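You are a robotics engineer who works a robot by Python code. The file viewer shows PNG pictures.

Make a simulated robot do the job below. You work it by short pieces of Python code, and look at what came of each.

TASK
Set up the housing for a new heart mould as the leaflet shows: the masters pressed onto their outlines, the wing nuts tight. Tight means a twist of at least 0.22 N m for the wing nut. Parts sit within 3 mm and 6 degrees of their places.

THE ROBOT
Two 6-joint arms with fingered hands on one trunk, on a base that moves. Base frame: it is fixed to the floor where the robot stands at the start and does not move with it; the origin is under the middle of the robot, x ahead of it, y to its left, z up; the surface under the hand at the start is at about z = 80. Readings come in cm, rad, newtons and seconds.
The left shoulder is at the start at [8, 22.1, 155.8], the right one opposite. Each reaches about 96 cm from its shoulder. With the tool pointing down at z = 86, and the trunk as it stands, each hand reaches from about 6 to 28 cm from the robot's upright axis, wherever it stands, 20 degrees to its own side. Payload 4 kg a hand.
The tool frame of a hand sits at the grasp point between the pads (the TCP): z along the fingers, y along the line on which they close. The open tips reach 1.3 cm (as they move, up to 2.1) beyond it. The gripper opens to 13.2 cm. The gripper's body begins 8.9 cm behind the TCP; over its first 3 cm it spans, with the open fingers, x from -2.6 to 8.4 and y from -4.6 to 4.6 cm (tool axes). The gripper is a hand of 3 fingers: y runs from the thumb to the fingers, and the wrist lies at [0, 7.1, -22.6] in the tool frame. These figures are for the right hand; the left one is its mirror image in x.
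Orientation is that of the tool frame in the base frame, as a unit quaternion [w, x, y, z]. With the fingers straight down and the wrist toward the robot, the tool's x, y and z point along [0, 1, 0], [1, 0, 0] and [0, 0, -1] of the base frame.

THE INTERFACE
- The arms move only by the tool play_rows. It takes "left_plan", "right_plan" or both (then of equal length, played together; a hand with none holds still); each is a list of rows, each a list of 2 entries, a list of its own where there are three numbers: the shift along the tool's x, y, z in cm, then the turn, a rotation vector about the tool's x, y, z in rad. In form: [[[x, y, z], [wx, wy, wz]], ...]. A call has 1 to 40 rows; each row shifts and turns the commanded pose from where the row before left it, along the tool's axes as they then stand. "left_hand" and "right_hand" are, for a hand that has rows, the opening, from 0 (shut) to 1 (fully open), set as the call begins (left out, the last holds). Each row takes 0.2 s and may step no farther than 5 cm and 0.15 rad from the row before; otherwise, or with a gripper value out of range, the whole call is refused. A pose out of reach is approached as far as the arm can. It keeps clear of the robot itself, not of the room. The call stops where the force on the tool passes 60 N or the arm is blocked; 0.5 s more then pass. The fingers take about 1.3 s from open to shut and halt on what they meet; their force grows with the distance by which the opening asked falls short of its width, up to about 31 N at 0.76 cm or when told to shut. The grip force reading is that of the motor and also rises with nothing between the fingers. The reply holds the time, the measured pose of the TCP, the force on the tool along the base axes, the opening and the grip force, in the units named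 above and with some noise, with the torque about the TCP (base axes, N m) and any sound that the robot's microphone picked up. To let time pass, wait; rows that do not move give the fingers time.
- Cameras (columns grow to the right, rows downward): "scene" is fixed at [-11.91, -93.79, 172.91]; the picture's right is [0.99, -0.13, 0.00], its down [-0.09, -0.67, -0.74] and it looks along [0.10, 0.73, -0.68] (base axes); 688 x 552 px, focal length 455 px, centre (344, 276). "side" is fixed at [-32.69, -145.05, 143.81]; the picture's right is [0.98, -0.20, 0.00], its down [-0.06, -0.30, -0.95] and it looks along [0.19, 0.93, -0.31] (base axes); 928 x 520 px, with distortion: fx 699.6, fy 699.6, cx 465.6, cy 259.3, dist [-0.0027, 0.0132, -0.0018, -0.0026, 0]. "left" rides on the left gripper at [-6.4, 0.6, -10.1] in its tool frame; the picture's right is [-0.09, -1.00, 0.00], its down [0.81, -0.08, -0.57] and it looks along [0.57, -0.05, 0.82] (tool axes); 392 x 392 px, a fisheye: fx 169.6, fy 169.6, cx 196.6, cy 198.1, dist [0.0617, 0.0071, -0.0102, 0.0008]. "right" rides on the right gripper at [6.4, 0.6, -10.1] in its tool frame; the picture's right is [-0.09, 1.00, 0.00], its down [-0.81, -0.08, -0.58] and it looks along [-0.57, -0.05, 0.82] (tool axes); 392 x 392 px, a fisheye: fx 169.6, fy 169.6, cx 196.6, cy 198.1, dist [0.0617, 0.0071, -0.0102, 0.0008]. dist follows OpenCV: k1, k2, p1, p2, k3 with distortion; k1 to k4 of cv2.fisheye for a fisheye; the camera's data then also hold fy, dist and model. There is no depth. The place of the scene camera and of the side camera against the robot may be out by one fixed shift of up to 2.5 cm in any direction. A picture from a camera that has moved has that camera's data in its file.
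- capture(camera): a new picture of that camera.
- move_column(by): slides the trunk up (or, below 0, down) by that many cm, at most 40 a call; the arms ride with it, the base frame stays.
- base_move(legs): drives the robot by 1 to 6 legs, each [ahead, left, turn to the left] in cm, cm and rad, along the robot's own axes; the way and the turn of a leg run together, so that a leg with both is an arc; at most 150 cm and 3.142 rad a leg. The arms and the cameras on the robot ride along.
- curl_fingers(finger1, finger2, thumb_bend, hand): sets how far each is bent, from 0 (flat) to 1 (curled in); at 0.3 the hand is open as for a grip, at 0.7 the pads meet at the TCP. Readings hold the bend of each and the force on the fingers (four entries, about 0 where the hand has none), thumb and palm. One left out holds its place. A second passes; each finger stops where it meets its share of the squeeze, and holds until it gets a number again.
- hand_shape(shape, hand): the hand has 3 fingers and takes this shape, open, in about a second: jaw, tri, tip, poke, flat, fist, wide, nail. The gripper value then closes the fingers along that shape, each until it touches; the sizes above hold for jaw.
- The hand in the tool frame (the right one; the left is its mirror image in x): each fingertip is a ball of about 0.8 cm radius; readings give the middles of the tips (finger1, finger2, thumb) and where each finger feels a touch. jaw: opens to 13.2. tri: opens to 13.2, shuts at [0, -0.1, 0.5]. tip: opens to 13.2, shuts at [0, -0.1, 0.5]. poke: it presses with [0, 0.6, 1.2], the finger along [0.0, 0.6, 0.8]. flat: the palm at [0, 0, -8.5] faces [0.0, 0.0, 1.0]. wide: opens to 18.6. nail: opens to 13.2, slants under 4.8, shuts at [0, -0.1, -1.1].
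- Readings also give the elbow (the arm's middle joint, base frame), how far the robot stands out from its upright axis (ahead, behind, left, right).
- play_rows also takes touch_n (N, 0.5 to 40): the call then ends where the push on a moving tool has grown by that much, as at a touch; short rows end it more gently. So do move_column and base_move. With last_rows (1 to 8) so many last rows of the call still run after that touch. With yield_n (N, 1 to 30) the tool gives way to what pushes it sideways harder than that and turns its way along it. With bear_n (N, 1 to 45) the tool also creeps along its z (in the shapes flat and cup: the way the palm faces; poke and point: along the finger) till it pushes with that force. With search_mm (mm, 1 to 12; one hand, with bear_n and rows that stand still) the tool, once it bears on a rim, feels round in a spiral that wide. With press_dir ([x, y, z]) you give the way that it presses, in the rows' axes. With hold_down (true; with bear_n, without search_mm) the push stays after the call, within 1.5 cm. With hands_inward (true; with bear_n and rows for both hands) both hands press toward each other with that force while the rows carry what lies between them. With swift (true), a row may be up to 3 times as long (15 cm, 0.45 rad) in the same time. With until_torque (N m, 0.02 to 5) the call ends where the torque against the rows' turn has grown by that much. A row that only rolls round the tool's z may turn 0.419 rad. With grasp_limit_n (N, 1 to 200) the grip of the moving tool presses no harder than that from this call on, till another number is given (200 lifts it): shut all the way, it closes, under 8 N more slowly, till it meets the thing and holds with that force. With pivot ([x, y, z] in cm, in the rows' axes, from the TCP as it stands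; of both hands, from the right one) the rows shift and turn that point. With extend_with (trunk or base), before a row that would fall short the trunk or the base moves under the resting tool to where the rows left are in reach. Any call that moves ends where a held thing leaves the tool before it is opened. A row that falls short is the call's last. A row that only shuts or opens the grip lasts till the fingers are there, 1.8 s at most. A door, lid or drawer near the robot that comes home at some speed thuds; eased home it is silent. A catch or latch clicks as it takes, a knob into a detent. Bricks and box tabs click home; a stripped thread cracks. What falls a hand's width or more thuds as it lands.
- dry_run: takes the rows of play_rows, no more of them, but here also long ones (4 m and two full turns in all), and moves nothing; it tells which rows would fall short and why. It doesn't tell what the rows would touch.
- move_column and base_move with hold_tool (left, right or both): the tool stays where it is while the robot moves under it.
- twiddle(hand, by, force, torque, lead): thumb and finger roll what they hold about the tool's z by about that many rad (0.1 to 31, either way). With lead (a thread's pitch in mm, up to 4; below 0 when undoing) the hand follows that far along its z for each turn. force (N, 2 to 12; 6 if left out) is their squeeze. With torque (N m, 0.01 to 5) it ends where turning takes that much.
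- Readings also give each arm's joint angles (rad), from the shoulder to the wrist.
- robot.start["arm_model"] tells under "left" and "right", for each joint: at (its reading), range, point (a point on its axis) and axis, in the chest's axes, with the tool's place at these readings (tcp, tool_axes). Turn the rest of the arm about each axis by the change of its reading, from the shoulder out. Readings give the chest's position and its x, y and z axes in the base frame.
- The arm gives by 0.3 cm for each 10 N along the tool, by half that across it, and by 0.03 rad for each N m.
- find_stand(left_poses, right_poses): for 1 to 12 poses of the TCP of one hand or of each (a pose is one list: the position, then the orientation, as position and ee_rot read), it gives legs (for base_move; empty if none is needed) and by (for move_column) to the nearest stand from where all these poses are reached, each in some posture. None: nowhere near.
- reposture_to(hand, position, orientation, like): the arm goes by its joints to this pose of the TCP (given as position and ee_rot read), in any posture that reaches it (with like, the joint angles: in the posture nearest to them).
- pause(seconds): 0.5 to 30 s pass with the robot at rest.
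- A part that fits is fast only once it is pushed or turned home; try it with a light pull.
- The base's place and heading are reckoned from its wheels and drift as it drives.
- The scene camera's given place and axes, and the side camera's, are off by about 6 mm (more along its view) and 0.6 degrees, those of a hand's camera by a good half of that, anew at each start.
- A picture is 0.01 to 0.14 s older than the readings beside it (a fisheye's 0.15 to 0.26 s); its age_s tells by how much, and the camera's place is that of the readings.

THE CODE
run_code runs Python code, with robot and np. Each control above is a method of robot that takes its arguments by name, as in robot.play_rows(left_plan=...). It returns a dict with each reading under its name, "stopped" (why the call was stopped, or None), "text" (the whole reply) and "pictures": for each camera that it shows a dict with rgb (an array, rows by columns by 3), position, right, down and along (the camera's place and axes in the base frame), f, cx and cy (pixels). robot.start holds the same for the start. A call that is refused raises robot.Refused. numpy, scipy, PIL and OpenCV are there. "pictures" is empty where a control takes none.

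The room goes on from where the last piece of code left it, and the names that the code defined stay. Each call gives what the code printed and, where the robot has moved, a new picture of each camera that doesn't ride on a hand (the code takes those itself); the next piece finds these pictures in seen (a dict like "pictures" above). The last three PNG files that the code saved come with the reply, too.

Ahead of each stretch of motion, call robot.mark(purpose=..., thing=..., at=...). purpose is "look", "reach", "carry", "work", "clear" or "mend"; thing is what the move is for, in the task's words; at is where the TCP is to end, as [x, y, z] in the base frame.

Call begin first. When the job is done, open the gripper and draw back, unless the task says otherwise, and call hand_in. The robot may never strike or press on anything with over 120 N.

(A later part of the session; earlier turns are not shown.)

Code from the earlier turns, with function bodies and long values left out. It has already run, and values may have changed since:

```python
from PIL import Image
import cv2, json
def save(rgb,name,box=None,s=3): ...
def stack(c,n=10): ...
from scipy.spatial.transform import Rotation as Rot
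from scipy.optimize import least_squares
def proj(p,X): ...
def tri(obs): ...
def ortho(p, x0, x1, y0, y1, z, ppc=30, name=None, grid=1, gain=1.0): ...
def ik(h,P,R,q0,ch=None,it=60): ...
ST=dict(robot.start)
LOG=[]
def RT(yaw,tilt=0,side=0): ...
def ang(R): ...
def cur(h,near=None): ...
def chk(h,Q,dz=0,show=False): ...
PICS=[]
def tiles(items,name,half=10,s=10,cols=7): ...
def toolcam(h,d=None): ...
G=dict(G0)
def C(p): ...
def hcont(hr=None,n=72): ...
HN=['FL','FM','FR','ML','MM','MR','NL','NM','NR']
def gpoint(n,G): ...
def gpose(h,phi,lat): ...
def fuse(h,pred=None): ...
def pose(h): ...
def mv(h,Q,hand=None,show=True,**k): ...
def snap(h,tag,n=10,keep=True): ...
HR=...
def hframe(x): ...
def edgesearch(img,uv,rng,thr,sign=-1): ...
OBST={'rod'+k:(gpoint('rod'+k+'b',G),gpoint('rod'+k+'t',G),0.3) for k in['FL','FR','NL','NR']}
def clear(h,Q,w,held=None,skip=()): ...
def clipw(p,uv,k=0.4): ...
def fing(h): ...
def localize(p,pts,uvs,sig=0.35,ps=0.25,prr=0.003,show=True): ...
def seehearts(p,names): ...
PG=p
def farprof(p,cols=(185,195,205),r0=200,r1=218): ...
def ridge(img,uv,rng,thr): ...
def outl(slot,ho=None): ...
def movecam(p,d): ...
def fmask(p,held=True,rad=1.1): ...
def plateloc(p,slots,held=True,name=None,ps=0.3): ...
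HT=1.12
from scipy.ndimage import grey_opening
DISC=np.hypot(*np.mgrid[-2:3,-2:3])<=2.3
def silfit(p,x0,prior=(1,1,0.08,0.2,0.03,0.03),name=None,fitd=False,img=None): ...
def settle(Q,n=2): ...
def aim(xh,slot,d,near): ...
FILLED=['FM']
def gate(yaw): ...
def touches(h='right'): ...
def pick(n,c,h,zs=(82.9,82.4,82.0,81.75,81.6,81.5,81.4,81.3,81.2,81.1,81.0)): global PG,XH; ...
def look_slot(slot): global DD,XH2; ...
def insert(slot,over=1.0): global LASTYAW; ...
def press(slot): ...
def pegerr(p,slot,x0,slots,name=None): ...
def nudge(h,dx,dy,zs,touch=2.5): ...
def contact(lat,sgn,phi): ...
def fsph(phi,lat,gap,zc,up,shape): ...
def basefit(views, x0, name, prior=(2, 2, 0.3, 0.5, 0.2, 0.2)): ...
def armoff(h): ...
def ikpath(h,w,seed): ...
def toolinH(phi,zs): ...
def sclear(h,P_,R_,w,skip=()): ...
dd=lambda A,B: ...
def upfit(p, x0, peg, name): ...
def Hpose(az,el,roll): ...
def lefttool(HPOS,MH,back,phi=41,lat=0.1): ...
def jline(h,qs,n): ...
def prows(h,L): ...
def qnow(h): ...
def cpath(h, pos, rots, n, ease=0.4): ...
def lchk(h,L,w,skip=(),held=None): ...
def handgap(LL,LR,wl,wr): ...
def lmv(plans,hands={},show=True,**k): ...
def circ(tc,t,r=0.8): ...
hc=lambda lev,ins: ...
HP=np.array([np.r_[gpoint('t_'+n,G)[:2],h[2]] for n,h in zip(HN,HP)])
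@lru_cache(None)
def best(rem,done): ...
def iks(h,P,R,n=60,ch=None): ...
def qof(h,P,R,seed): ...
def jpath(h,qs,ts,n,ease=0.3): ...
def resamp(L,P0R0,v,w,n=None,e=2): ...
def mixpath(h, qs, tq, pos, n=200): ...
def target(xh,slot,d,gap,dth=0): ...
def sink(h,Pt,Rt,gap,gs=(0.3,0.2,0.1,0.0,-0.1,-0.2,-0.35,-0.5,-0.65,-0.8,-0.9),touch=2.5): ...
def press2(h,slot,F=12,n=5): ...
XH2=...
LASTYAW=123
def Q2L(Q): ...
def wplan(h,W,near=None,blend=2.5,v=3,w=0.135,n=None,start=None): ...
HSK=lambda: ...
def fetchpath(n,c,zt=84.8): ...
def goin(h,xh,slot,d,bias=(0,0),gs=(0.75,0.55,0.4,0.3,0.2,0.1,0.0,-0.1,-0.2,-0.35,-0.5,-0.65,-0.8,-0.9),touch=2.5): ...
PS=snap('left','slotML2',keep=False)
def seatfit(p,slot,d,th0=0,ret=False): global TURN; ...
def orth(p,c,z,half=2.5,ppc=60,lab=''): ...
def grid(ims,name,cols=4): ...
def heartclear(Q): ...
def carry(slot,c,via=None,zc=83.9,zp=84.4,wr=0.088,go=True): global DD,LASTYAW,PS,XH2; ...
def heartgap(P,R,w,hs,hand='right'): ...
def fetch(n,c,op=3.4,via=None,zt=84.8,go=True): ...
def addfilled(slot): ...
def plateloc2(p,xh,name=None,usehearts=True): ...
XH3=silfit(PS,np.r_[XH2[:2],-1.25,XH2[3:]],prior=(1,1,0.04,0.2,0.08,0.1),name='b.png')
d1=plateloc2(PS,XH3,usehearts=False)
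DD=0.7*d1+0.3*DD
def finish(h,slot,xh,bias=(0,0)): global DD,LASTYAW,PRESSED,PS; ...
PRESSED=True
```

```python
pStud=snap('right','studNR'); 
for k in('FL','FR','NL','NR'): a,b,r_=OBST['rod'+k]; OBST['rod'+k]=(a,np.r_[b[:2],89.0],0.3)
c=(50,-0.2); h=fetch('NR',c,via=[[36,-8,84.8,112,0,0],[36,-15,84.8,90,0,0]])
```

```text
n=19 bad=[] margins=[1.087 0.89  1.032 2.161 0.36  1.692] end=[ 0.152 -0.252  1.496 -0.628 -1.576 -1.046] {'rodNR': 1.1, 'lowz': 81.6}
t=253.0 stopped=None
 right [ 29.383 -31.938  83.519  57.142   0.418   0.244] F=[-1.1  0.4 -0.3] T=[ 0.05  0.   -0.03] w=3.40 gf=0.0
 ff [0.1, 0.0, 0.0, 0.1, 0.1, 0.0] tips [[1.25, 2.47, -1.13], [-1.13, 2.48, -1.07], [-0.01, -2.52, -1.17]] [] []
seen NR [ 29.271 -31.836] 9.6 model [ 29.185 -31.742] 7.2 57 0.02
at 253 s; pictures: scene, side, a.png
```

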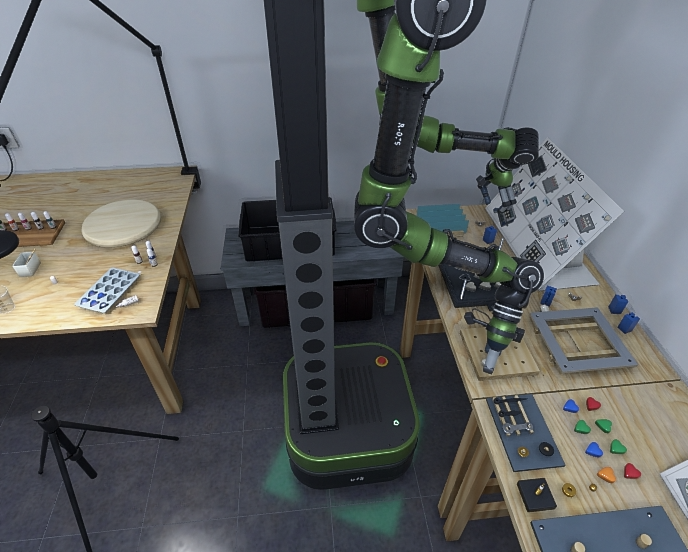

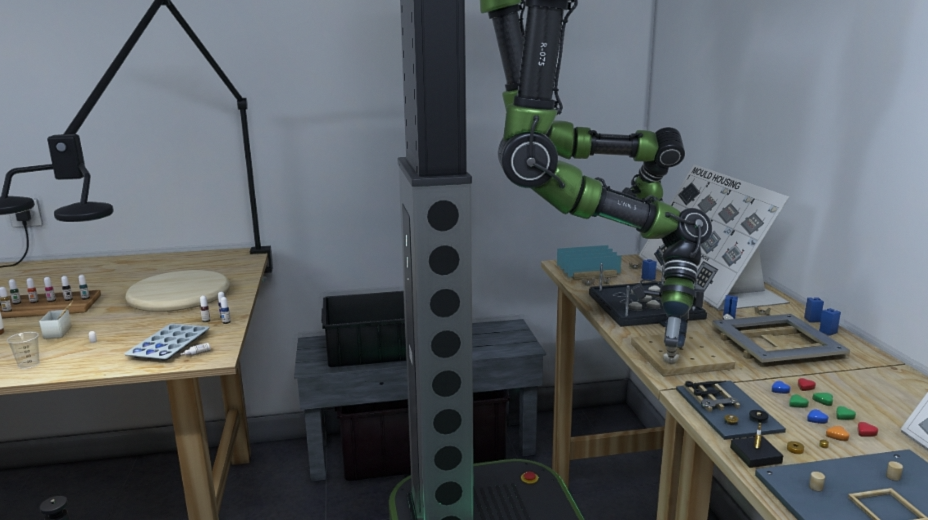

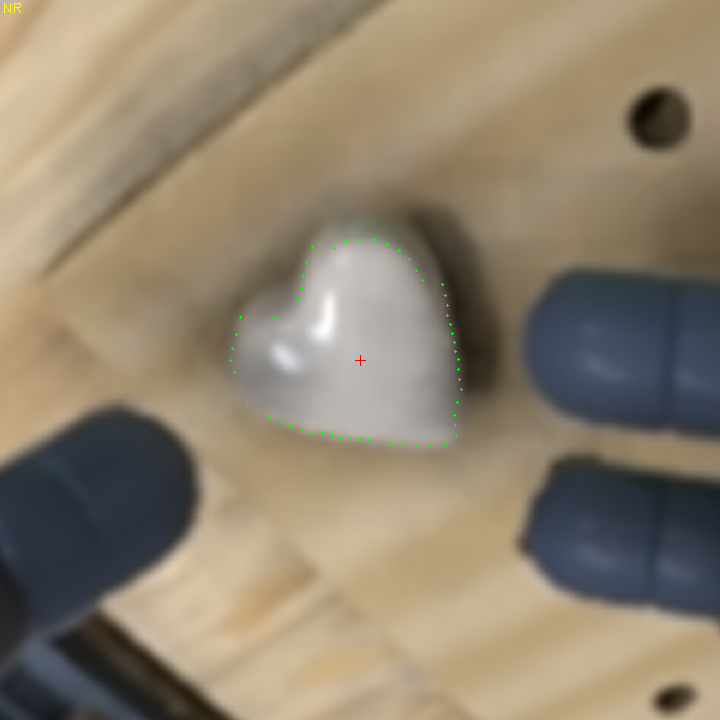

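```python
p=snap('right','preNR',keep=False); im=ortho(C(p),25,34,-37,-28,81.62,ppc=90,name='a.png')
g=gpose((HP[HN.index('NR')]+h)/2,*c); R_=RT(g[2]); im=np.array(Image.open('a.png'))
for t in np.array(ST['right_fingertips']):
    X=np.r_[g[:2],81.5]+R_@t; cv2.circle(im,(int((-28-X[1])*90),int((34-X[0])*90)),72,(0,255,0),1); cv2.circle(im,(int((-28-X[1])*90),int((34-X[0])*90)),3,(0,255,0),-1)
Image.fromarray(im).save('a.png')
```

```text
at 253 s; pictures: a.png
```

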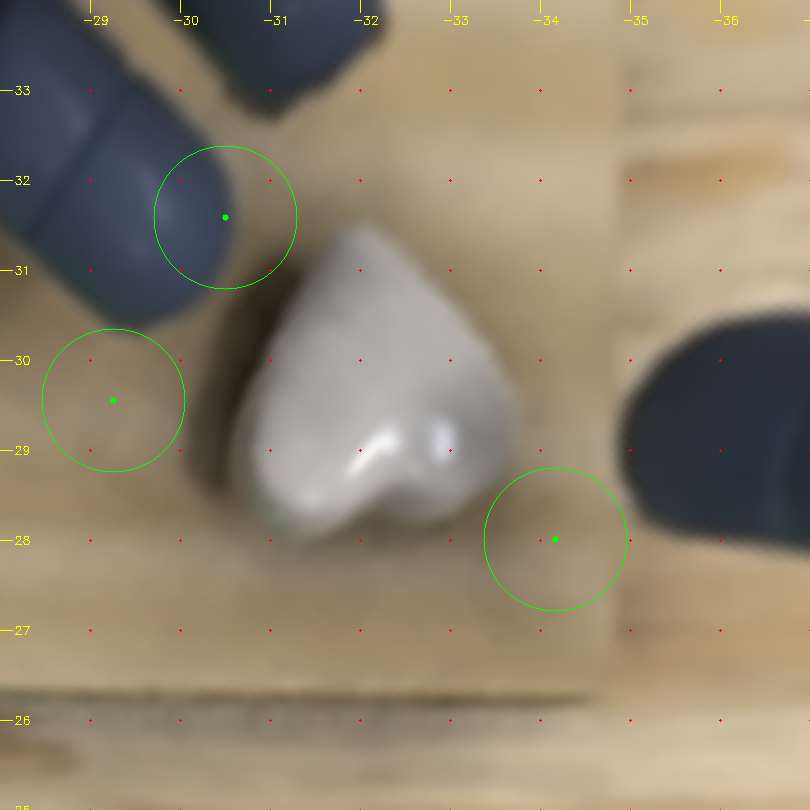

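```python
ok=pick('NR',c,h); print(ok); save(PG['rgb'],'r.png',box=(120,120,280,260),s=5)
if ok:
    XH=np.array([0.22,0.18,-1.30,np.radians(-52),0,0]); VIA=[[33.5,-23,83.9,-5,0,0],[37.6,-14.5,84.0,-72,0,0],[38,-7.5,84.5,-100,0,0],[36,0,84.5,-118,0,0]]; Q=carry('NL',c,via=VIA,go=False); print(len(Q))
    print(handgap([pose('left')]*len(Q),Q2L(Q),3.4,2.3).min())
```

```text
t=255.3 stopped=stopped in row 9 (right hand): the force on the tool changed by as much as was asked; the commanded pose now lies on the row's line, as far along as the tool got
 right [ 29.109 -32.048  81.473  57.157  -0.189   0.123] F=[0.1 0.6 2.7] T=[-0.09  0.06  0.02] w=3.33 gf=0.1
 ff [0.1, 0.0, 0.1, 0.1, 2.1, 0.0] tips [[1.25, 2.47, -1.13], [-1.13, 2.48, -1.07], [-0.01, -2.52, -1.17]] ['right_touch: [-, -, [0.05, -2.49, -0.06]]'] []
t=257.1 stopped=None
 right [ 29.045 -32.08   81.417  57.19   -0.236   0.061] F=[-0.7  0.7  3.7] T=[-0.03  0.04  0.01] w=2.26 gf=5.9
 ff [2.8, 3.5, 0.0, 0.1, 7.8, 0.0] tips [[1.17, 1.85, -1.1], [-1.18, 2.08, -1.13], [-0.02, -1.92, -1.41]] ['right_touch: [[0.95, 1.3, -0.93], [-0.87, 1.46, -1.18], [0.17, -1.34, -0.8]]'] []
True
n=48 bad=[] margins=[1.104 0.9   1.066 2.129 0.04  0.073] end=[-0.763 -0.128  1.376  0.149 -0.561  2.924] {'rodNL': 3.1, 'rodNR': 2.0, 'lowz': 80.3} hearts 0.8
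48
8.206220968772863
at 257 s; pictures: scene, side, r.png
```

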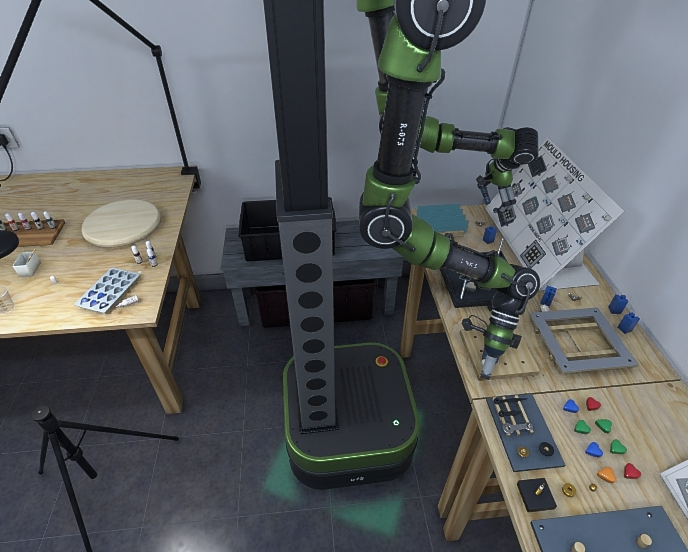

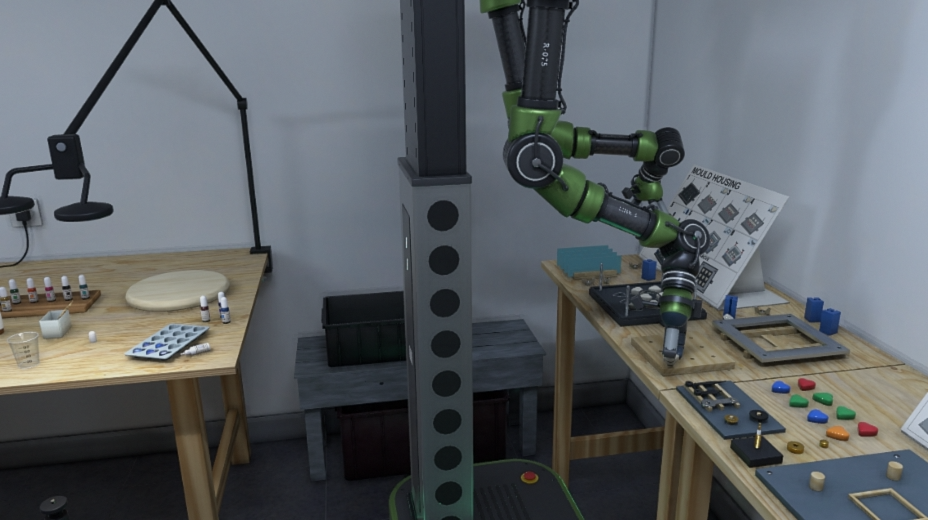

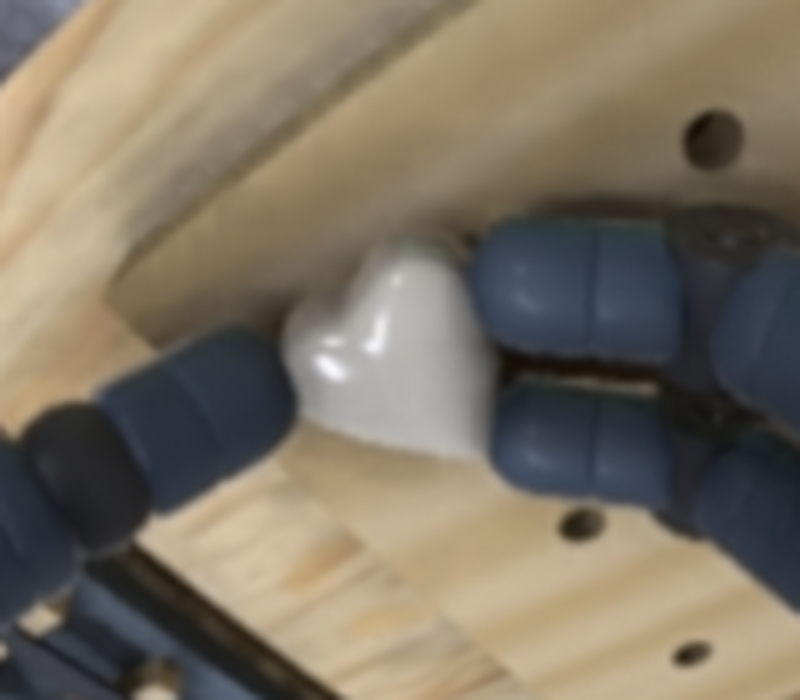

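```python
off=armoff('right'); g=gpoint('h_NL',G)
for dz in(0,-5,-10,-15):
    print(dz,[(yw,z,ik('right',[g[0]-.05,g[1]+.3,z],RT(yw),[-0.763,-0.128,1.376,0.149,-0.561,2.924],off+[0,0,dz])[0][5].round(3)) for yw in(-129,-132,-135) for z in(83.3,81.4)])
XG=silfit(PG,np.array([0.22,0.18,-1.30,np.radians(-48),0,0]),prior=(0.2,0.2,0.02,0.2,0.01,0.01),name='b.png',img=clipw(PG,np.array([196,195])))
```

```text
0 [(-129, 83.3, np.float64(2.913)), (-129, 81.4, np.float64(2.892)), (-132, 83.3, np.float64(3.029)), (-132, 81.4, np.float64(3.019)), (-135, 83.3, np.float64(3.148)), (-135, 81.4, np.float64(3.149))]
-5 [(-129, 83.3, np.float64(2.949)), (-129, 81.4, np.float64(2.937)), (-132, 83.3, np.float64(3.048)), (-132, 81.4, np.float64(3.042)), (-135, 83.3, np.float64(3.147)), (-135, 81.4, np.float64(3.147))]
-10 [(-129, 83.3, np.float64(2.973)), (-129, 81.4, np.float64(2.965)), (-132, 83.3, np.float64(3.059)), (-132, 81.4, np.float64(3.055)), (-135, 83.3, np.float64(3.146)), (-135, 81.4, np.float64(3.146))]
-15 [(-129, 83.3, np.float64(2.992)), (-129, 81.4, np.float64(2.985)), (-132, 83.3, np.float64(3.068)), (-132, 81.4, np.float64(3.065)), (-135, 83.3, np.float64(3.146)), (-135, 81.4, np.float64(3.146))]
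in hand [ 0.187  0.079 -1.292] [-57.897   0.003   0.106] d -0.33 peg tip [0.191 0.079 0.628] [20, 9] 0.83
at 257 s; pictures: b.png
```

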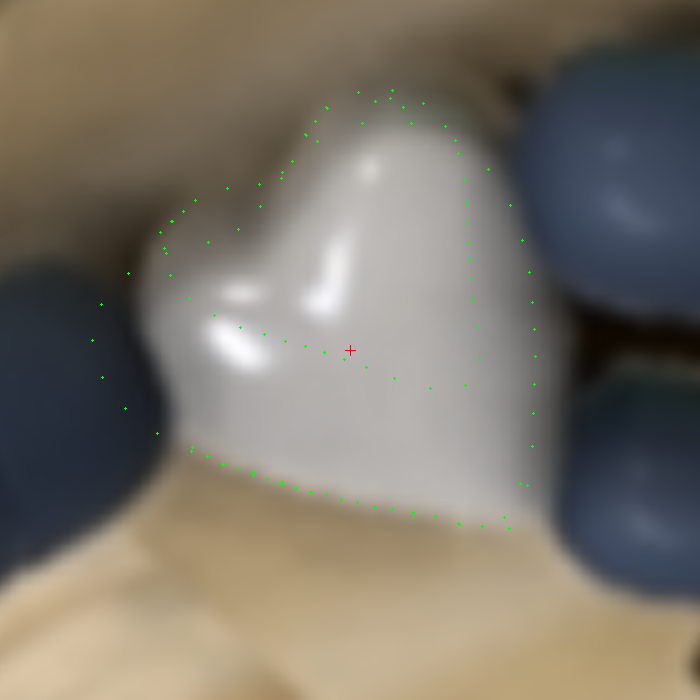

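```python
XH=np.array([0.22,0.2,-1.30,np.radians(-53),0,0])
_pl=plateloc
def plateloc(p,slots,held=True,name=None,ps=0.3): return plateloc2(p,np.r_[XH[:2],-1.3,XH[3:]] if held else None,name)
ok=carry('NL',c,via=VIA); print(ok); print(qnow('right'))
XH3=silfit(PS,np.r_[XH2[:2],-1.28,XH2[3:]],prior=(1,1,0.04,0.2,0.05,0.05),name='b.png'); d1=plateloc2(PS,XH3,usehearts=False)
Pt,Rt=target(XH3,'NL',DD,0); print(Pt,ang(Rt),ik('right',Pt,Rt,qnow('right'),armoff('right')))
```

```text
n=48 bad=[] margins=[1.108 0.9   1.066 2.129 0.04  0.109] end=[-0.76  -0.127  1.375  0.174 -0.564  2.887] {'rodNL': 3.1, 'rodNR': 2.0, 'lowz': 80.3} hearts 0.81
t=259.4 stopped=None
 right [ 30.745 -28.76   83.811  33.811  -0.067  -0.083] F=[ 1.1 -0.3 -0.4] T=[0.01 0.01 0.  ] w=2.25 gf=5.6
 ff [2.3, 3.0, 0.0, 0.0, 4.6, 0.1] tips [[1.17, 1.85, -1.1], [-1.18, 2.08, -1.13], [0.05, -1.88, -1.19]] ['right_touch: [[0.89, 1.29, -0.99], [-0.86, 1.37, -1.11], [0.18, -1.33, -1.04]]'] []
t=267.6 stopped=None
 right [  34.261    4.196   83.328 -128.282   -0.121   -0.015] F=[-0.1 -0.8  0.4] T=[ 0.02 -0.01  0.01] w=2.22 gf=6.1
 ff [2.7, 3.0, 0.1, 0.0, 4.9, 0.0] tips [[1.17, 1.8, -1.07], [-1.22, 1.88, -1.16], [0.05, -1.88, -1.19]] ['right_touch: [[0.91, 1.35, -0.91], [-0.84, 1.39, -1.08], [0.27, -1.24, -1.0]]'] []
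hand offset [ 0.031 -0.039 -0.034] [ 0.025 -0.025 -0.018] [31, 72, 9, 42, 37, 31, 20, 34] med 0.12
in hand [ 0.064  0.302 -1.29 ] [-55.242   0.12    1.294] d 0.01 peg tip [0.107 0.298 0.629] [18, 22] 0.41
True
[-0.759 -0.126  1.363  0.18  -0.552  2.879]
in hand [ 0.013  0.299 -1.252] [-55.133  -0.167   2.691] d 0.03 peg tip [0.103 0.305 0.666] [18, 22] 0.38
hand offset [ 0.028 -0.04  -0.04 ] [ 0.006 -0.     0.002] [33, 72] med 0.09
[34.289  4.234 82.311] [-126.191   -0.167   -2.691] (array([-0.716, -0.105,  1.309,  0.349, -0.551,  2.7  ]), True)
at 268 s; pictures: scene, side, a.png, b.png
```

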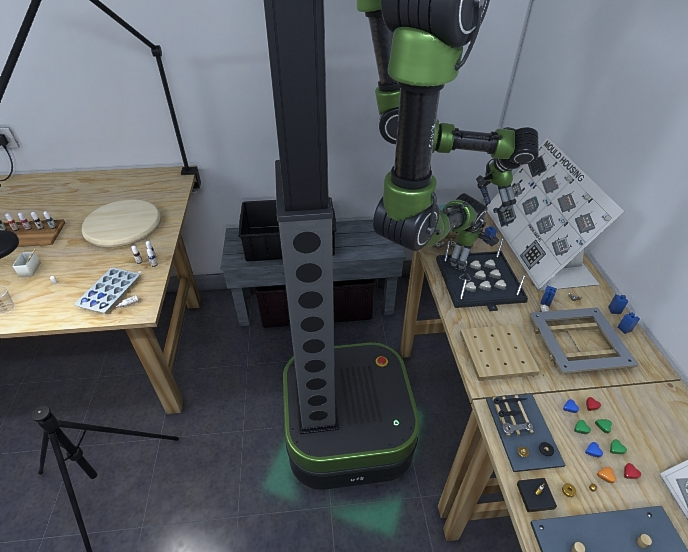

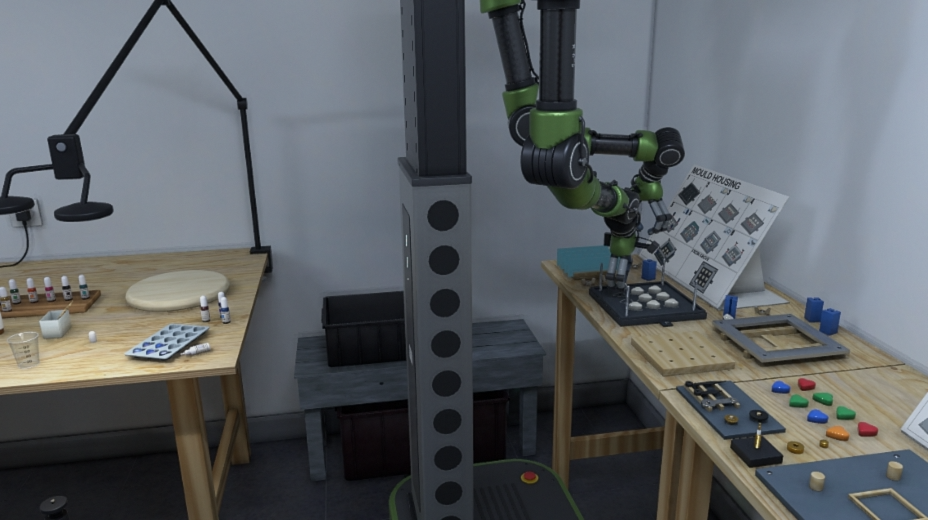

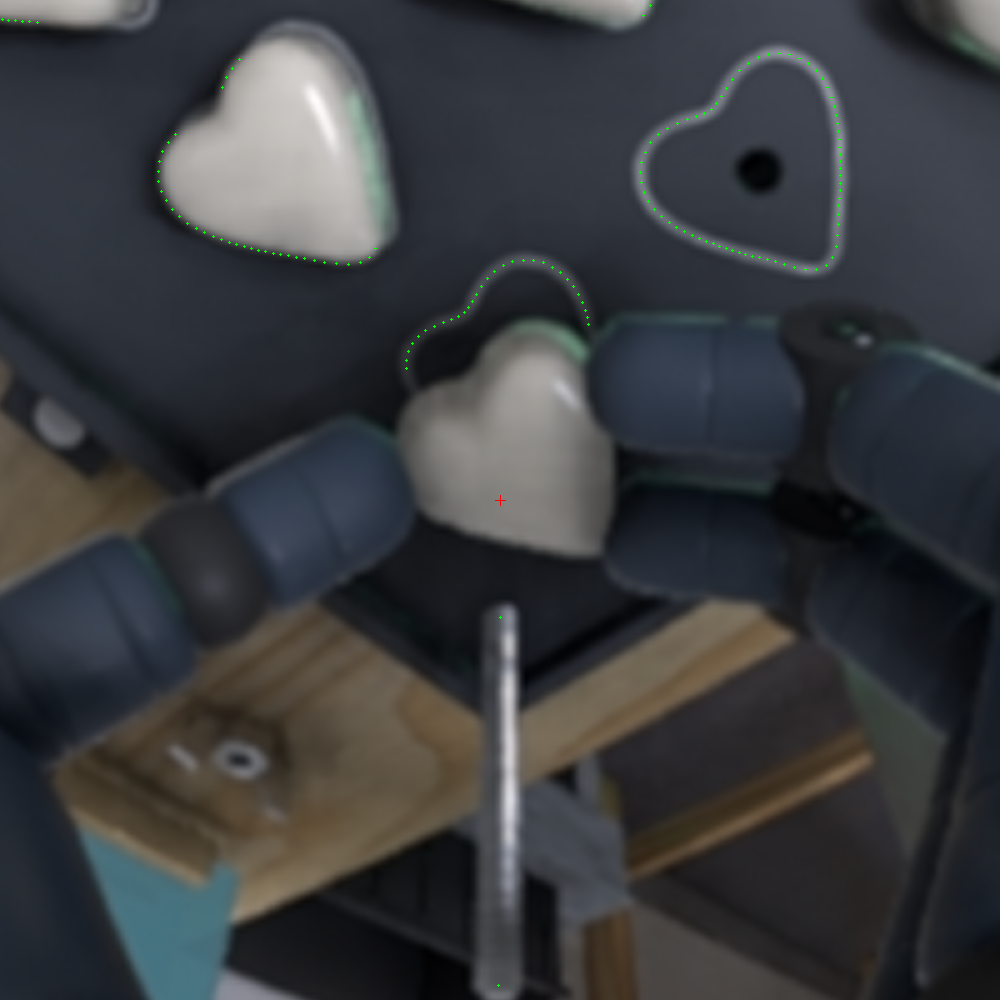

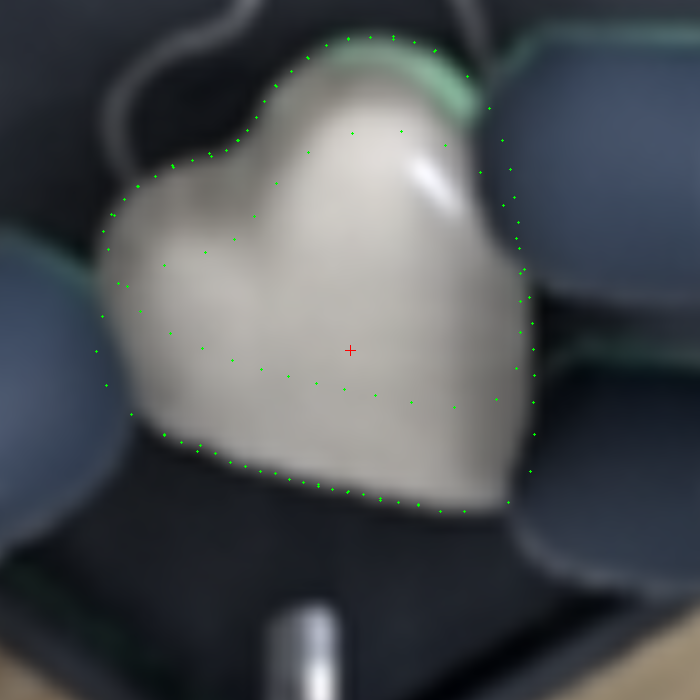

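```python
xh=(XH2+XH3)/2; xh[3]+=np.radians(-0.8)
print(finish('right','NL',xh))
```

```text
aim [34.274  4.241 82.308] [-125.333   -0.024   -1.992] gap now 1.02
t=270.9 stopped=None
 right [  34.304    4.287   81.427 -125.449   -0.016   -1.907] F=[-0.5 -2.  -0.2] T=[-0.01  0.03 -0.01] w=2.22 gf=6.0
 ff [3.3, 3.0, 0.0, 0.1, 5.1, 0.0] tips [[1.17, 1.8, -1.07], [-1.22, 1.88, -1.16], [0.05, -1.88, -1.19]] ['right_touch: [[0.83, 1.31, -0.79], [-1.0, 1.41, -1.03], [0.17, -1.26, -1.1]]'] []
peg tip over plate -0.88
hand offset [-0.048 -0.03   0.118] [ 0.027 -0.063 -0.198] [7, 62, 47, 38, 35, 36] med 0.1
NL dxy [0.006 0.022] dz 0.07 turn -0.7 21 0.25
t=272.1 stopped=None
 right [  34.362    4.312   81.381 -125.491   -0.278   -2.053] F=[-2.9 -1.4 12.6] T=[ 0.03 -0.1   0.04] w=2.36 gf=6.1
 ff [5.0, 4.5, 0.0, 0.0, 11.7, 0.0] tips [[1.17, 1.89, -1.17], [-1.16, 2.02, -1.14], [-0.06, -1.97, -1.5]] ['right_touch: [[0.8, 1.38, -0.79], [-0.89, 1.45, -1.05], [0.37, -1.39, -0.67]]'] ['heard: snap']
True
at 272 s; pictures: scene, side, a.png, r.png
```

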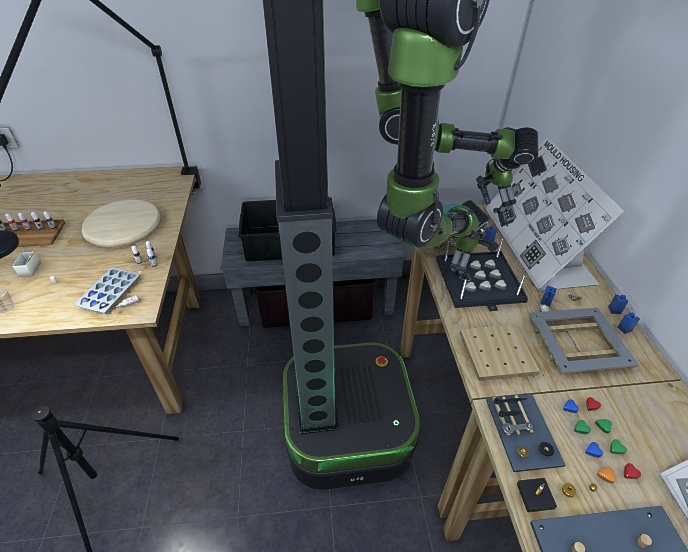

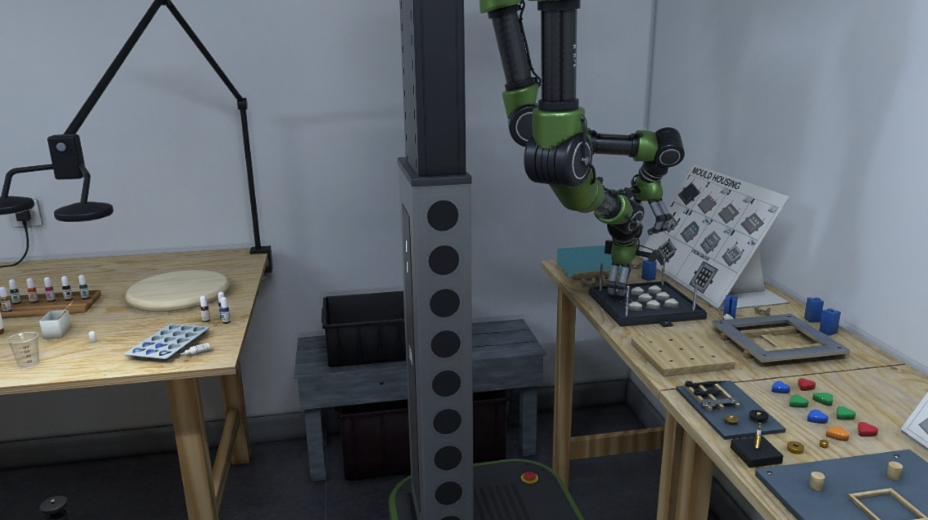

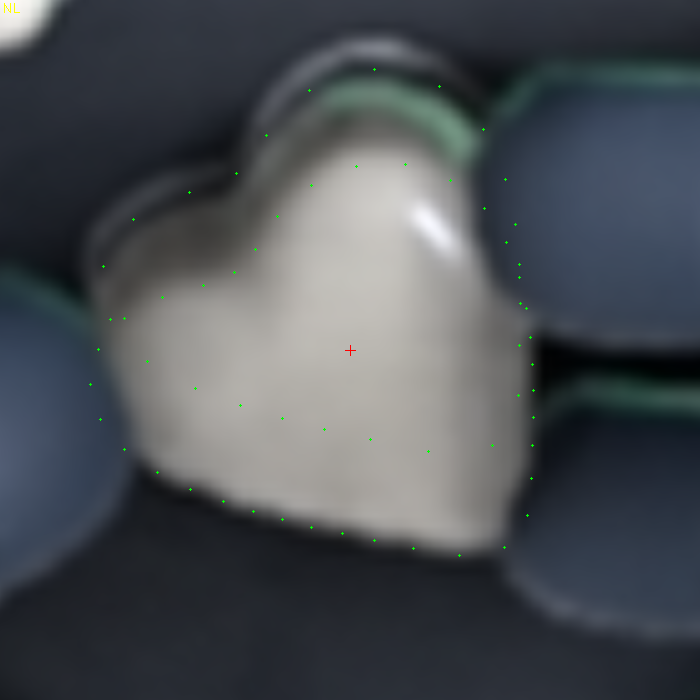

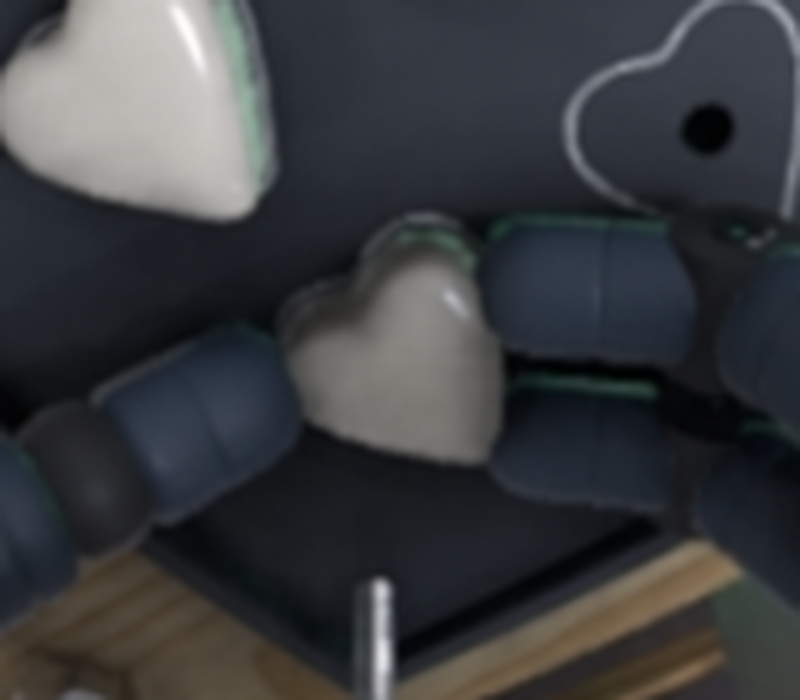

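```python
sc=stack('scene',12); sd=stack('side',12); sc['tag']='scene'; sd['tag']='side'
X=np.array([51.4,-15.3,81.2]); its=[(sd,proj(C(sd),X),'side'),(sc,proj(C(sc),X),'scene')]
pL2=snap('left','overD',keep=False); its.append((pL2,proj(C(pL2),X),'left'))
for i,p in enumerate(PICS):
    if i>4:
        q=C(p); v=X-q['position']; dist=np.linalg.norm(v); a=np.degrees(np.arccos(v@q['along']/dist))
        if a<64 and dist<32: its.append((p,proj(q,X),'%d %s %.0f'%(i,p['tag'],dist)))
tiles(its,'a.png',half=20,s=9,cols=4)
```

```text
at 272 s; pictures: a.png
```

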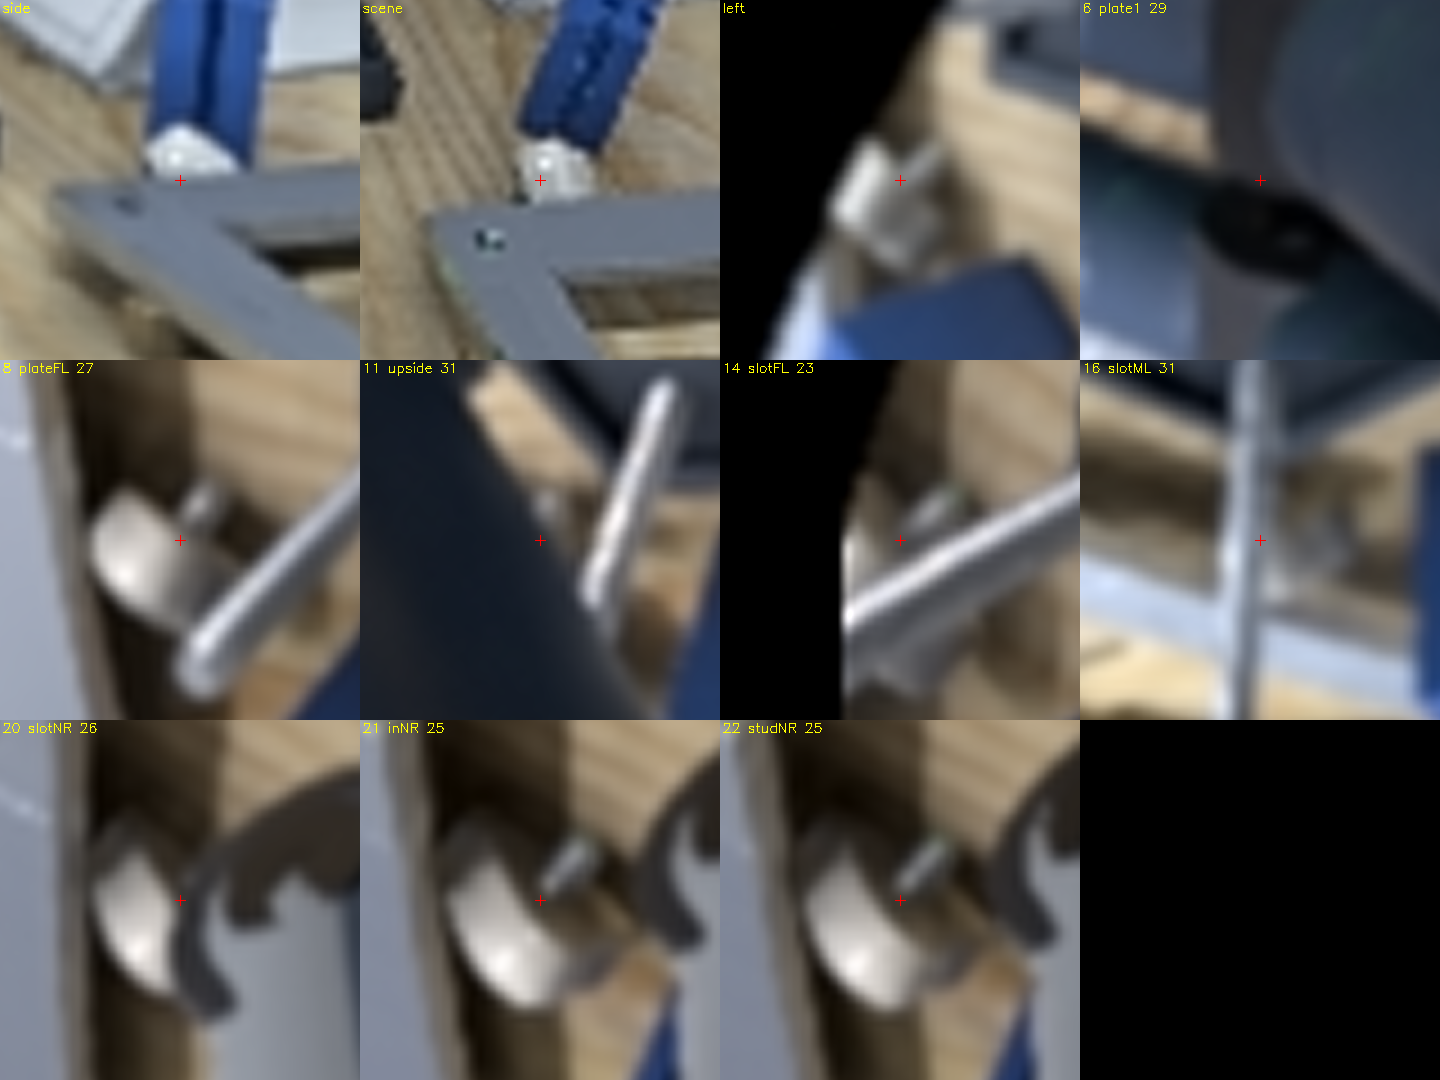

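```python
def tp(p,px,s=9,half=20): return proj(C(p),X)+(np.array(px)+.5)/s-half
V=[pL2,PICS[8],PICS[21]]
tipw=tri([(C(p),tp(p,px)) for p,px in zip(V,[(218,150),(208,128),(230,125)])]); rootw=tri([(C(p),tp(p,px)) for p,px in zip(V,[(185,180),(188,165),(190,165)])]); print(tipw,rootw)
```

```text
(array([ 50.879, -15.013,  80.416]), [[-0.1, -0.2], [1.1, 0.1], [-1.0, 0.1]]) (array([ 51.378, -15.296,  80.969]), [[0.4, -0.5], [-0.0, 0.6], [-0.4, 0.1]])
at 272 s; pictures: none, as the robot has not moved
```

```python
w0=cur('right',-125)
W=[np.r_[w0[:2],84.6,w0[3],0,0],[36.5,-1,84.9,-115,0,0],[38.2,-8,84.9,-98,0,0],[38.5,-16,84.6,-65,0,0],[39.5,-20,84.2,0,3,0],[42,-20,84.8,80,0,0],[48,-17.5,85.6,145,0,0],[51.3,-15.2,85.0,165,0,0]]
Q=wplan('right',W,near=-125,blend=2.0,v=2.8,w=0.14); Q=settle(np.vstack([w0,w0+[0,0,0.5,0,0,0],Q[(Q[:,2]>w0[2]+0.9)]]))
print(chk('right',Q),clear('right',Q,3.4,skip=HSK()),clear('right',Q[-12:],4.7,skip=HSK()))
```

```text
n=44 bad=[] margins=[1.137 0.988 1.108 2.132 0.087 0.271] end=[-0.235  0.057  1.227 -0.487 -0.713 -2.367] {'rodFR': 2.1, 'rodNL': 2.4, 'rodNR': 2.1, 'pA': 1.6, 'lowz': 81.6} {'rodFR': -0.7, 'rodNL': 2.4, 'rodNR': 1.1, 'pA': 1.8, 'lowz': 81.6}
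at 272 s; pictures: none, as the robot has not moved
```

```python
robot.mark(purpose='mend',thing='dropped heart master',at=[51.3,-15.2,85.0])
k=12; rows=prows('right',Q2L(Q[:k])); rows[0][0][2]-=0.4
r=lmv({'right':rows},{'right':3.4/13.2}); fuse('right')
if r['stopped'] is None:
    print(clear('right',Q[k:],4.6,skip=HSK()))
    r=mv('right',Q[k:],hand=4.6/13.2); fing('right')
pF=snap('right','fallen1'); save(pF['rgb'],'r.png',s=3)
ortho(C(pF),45,58,-20,-8,81.2,ppc=70,name='a.png');
```

```text
t=275.1 stopped=None
 right [ 38.542 -15.322  84.86  -67.822  -0.156  -0.069] F=[0.6 0.  0.6] T=[ 0.03 -0.02  0.01] w=3.38 gf=0.1
{'rodFR': 2.1, 'rodNR': 3.4, 'pA': 1.8, 'lowz': 84.4}
t=281.6 stopped=None
 right [ 51.197 -15.196  85.007 164.93   -0.191   0.413] F=[-0.1 -0.6  1.2] T=[ 0.02  0.   -0.01] w=4.56 gf=0.1
 ff [0.0, 0.1, 0.0, 0.1, 0.0, 0.0] tips [[1.23, 3.06, -1.07], [-1.25, 3.12, -1.02], [0.03, -3.16, -1.27]] [] []
at 282 s; pictures: scene, side, r.png, a.png
```

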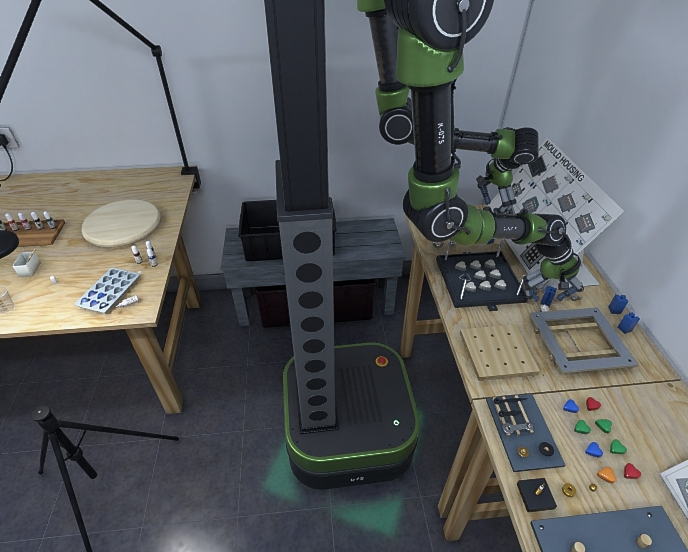

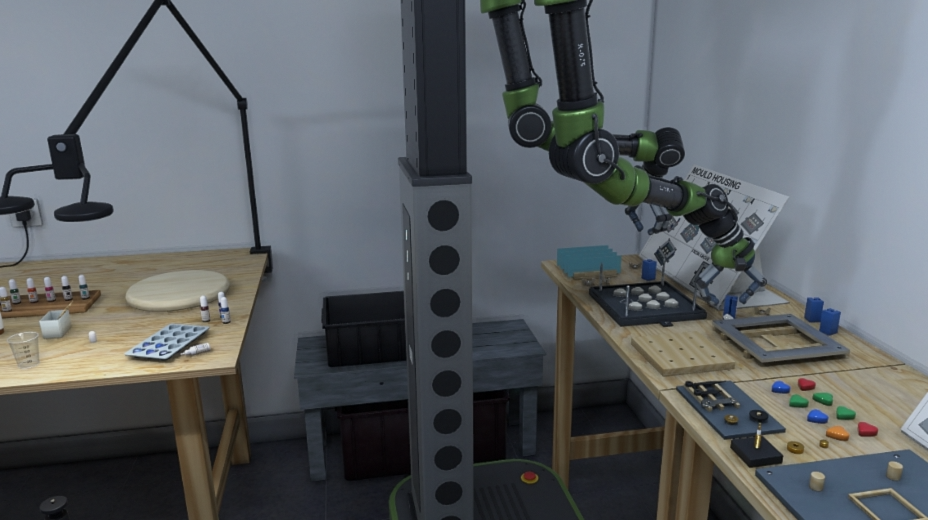

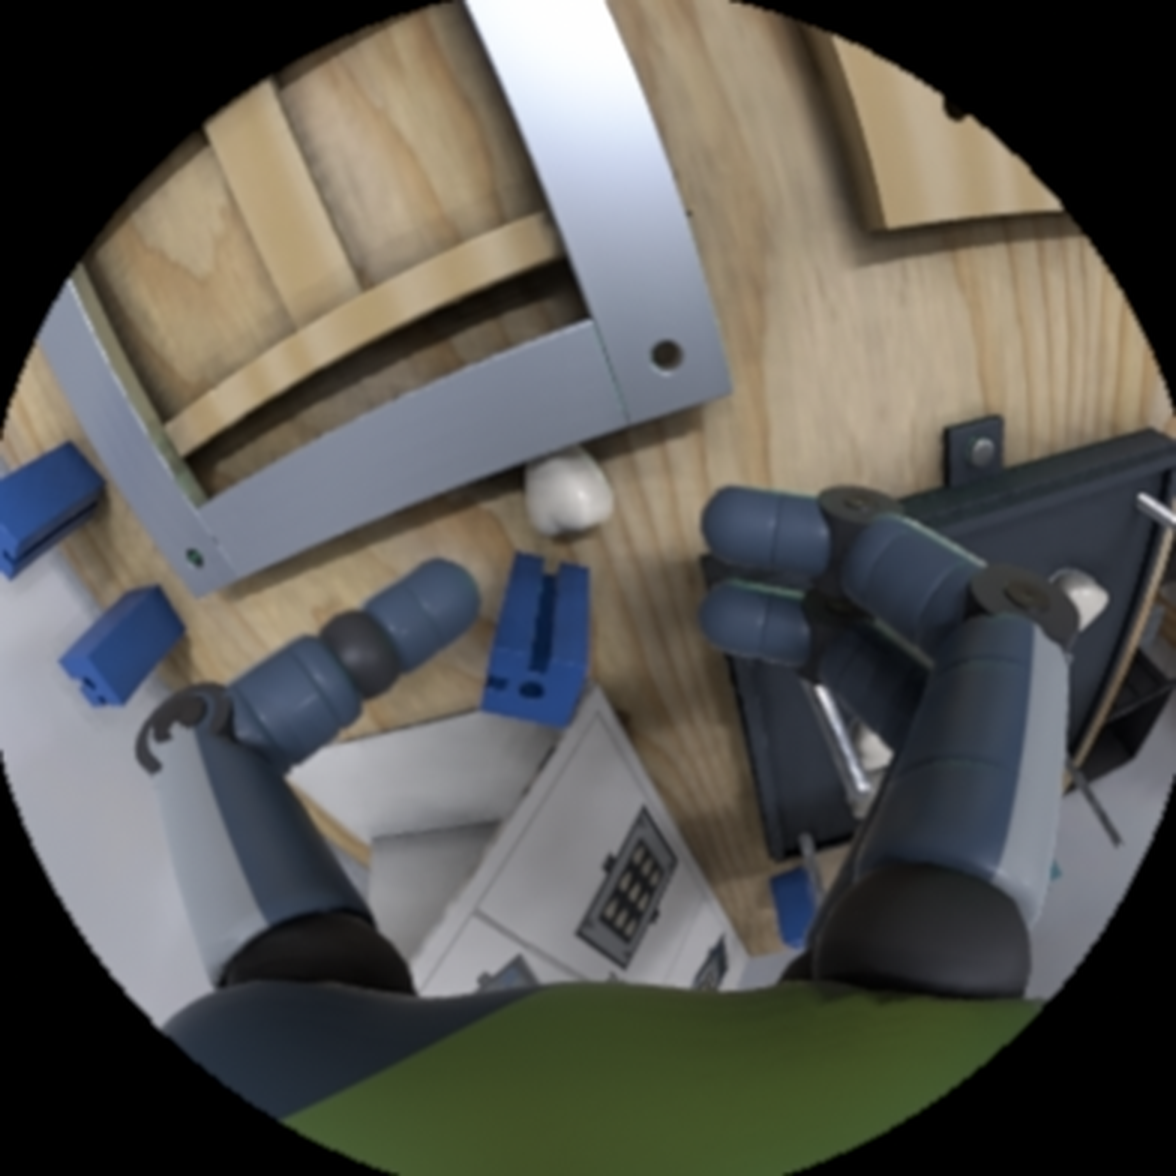

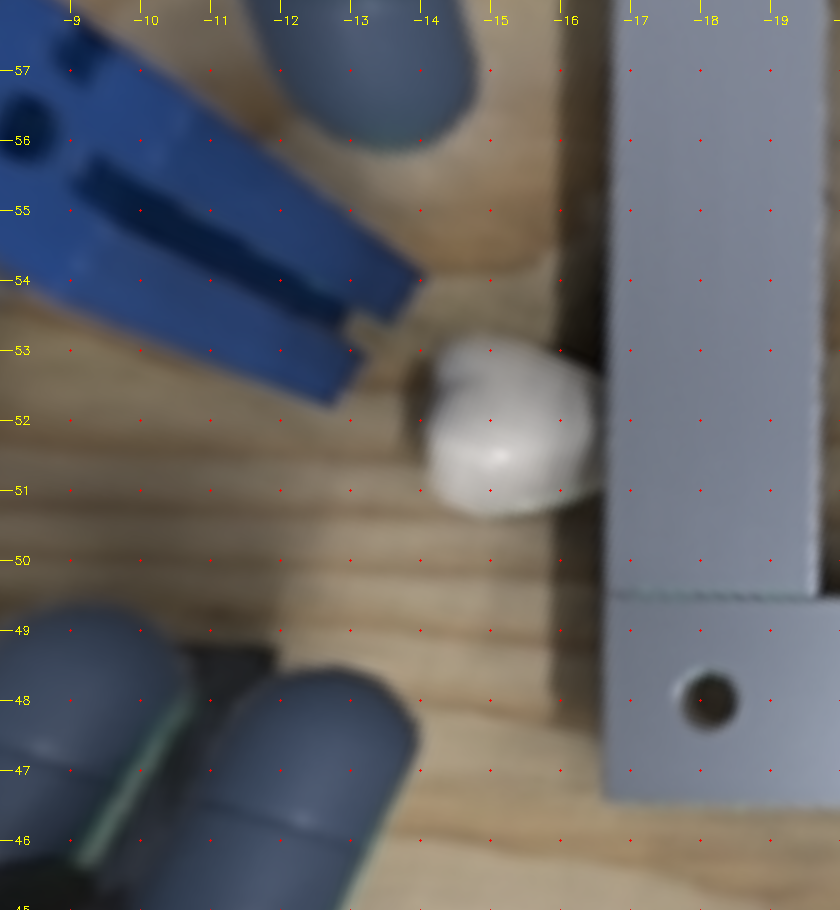

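```python
TBL=80.18
def leanM(al,be,ga):
    # al: heading of the lean (downhill), be: lean, ga: tip's angle from downhill, in the heart's plane
    return Rot.from_euler('ZYZ',[al,be,ga],degrees=True).as_matrix()
def leanpts(x):
    M=leanM(*x[2:5]); top=np.c_[hcont(HR),np.full(72,HT+0.03)]; bot=np.c_[hcont(HR+0.06),np.zeros(72)]; dome=np.c_[hcont(HR*0.8),np.full(72,HT+0.2)]
    a=np.linspace(0,2*np.pi,16,endpoint=False); peg=np.c_[0.26*np.cos(a),0.26*np.sin(a),np.full(16,-0.85)]
    L=[v@M.T for v in(top,bot,dome,peg)]; z=TBL-L[1][:,2].min(); c=np.r_[x[:2],z]
    return [v+c for v in L],c,M
def showlean(x,views,name,half=22,s=8):
    L,c,M=leanpts(x); print('centre',c,'peg low',L[3][:,2].min().round(2))
    tiles([(p,proj(q,c+M[:,2]*0.4),'',proj(q,L[0])[::2],proj(q,L[1])[::2],proj(q,L[3])[::2]) for p,q in views],name,half=half,s=s,cols=min(4,len(views)))
VW=[(p,C(p)) for p in(pF,PICS[8],PICS[21],pL2,sd,sc)]
showlean([51.35,-15.3,-30,42,-62],VW,'a.png')
```

```text
centre [ 51.35  -15.3    80.975] peg low 80.17
at 282 s; pictures: a.png
```

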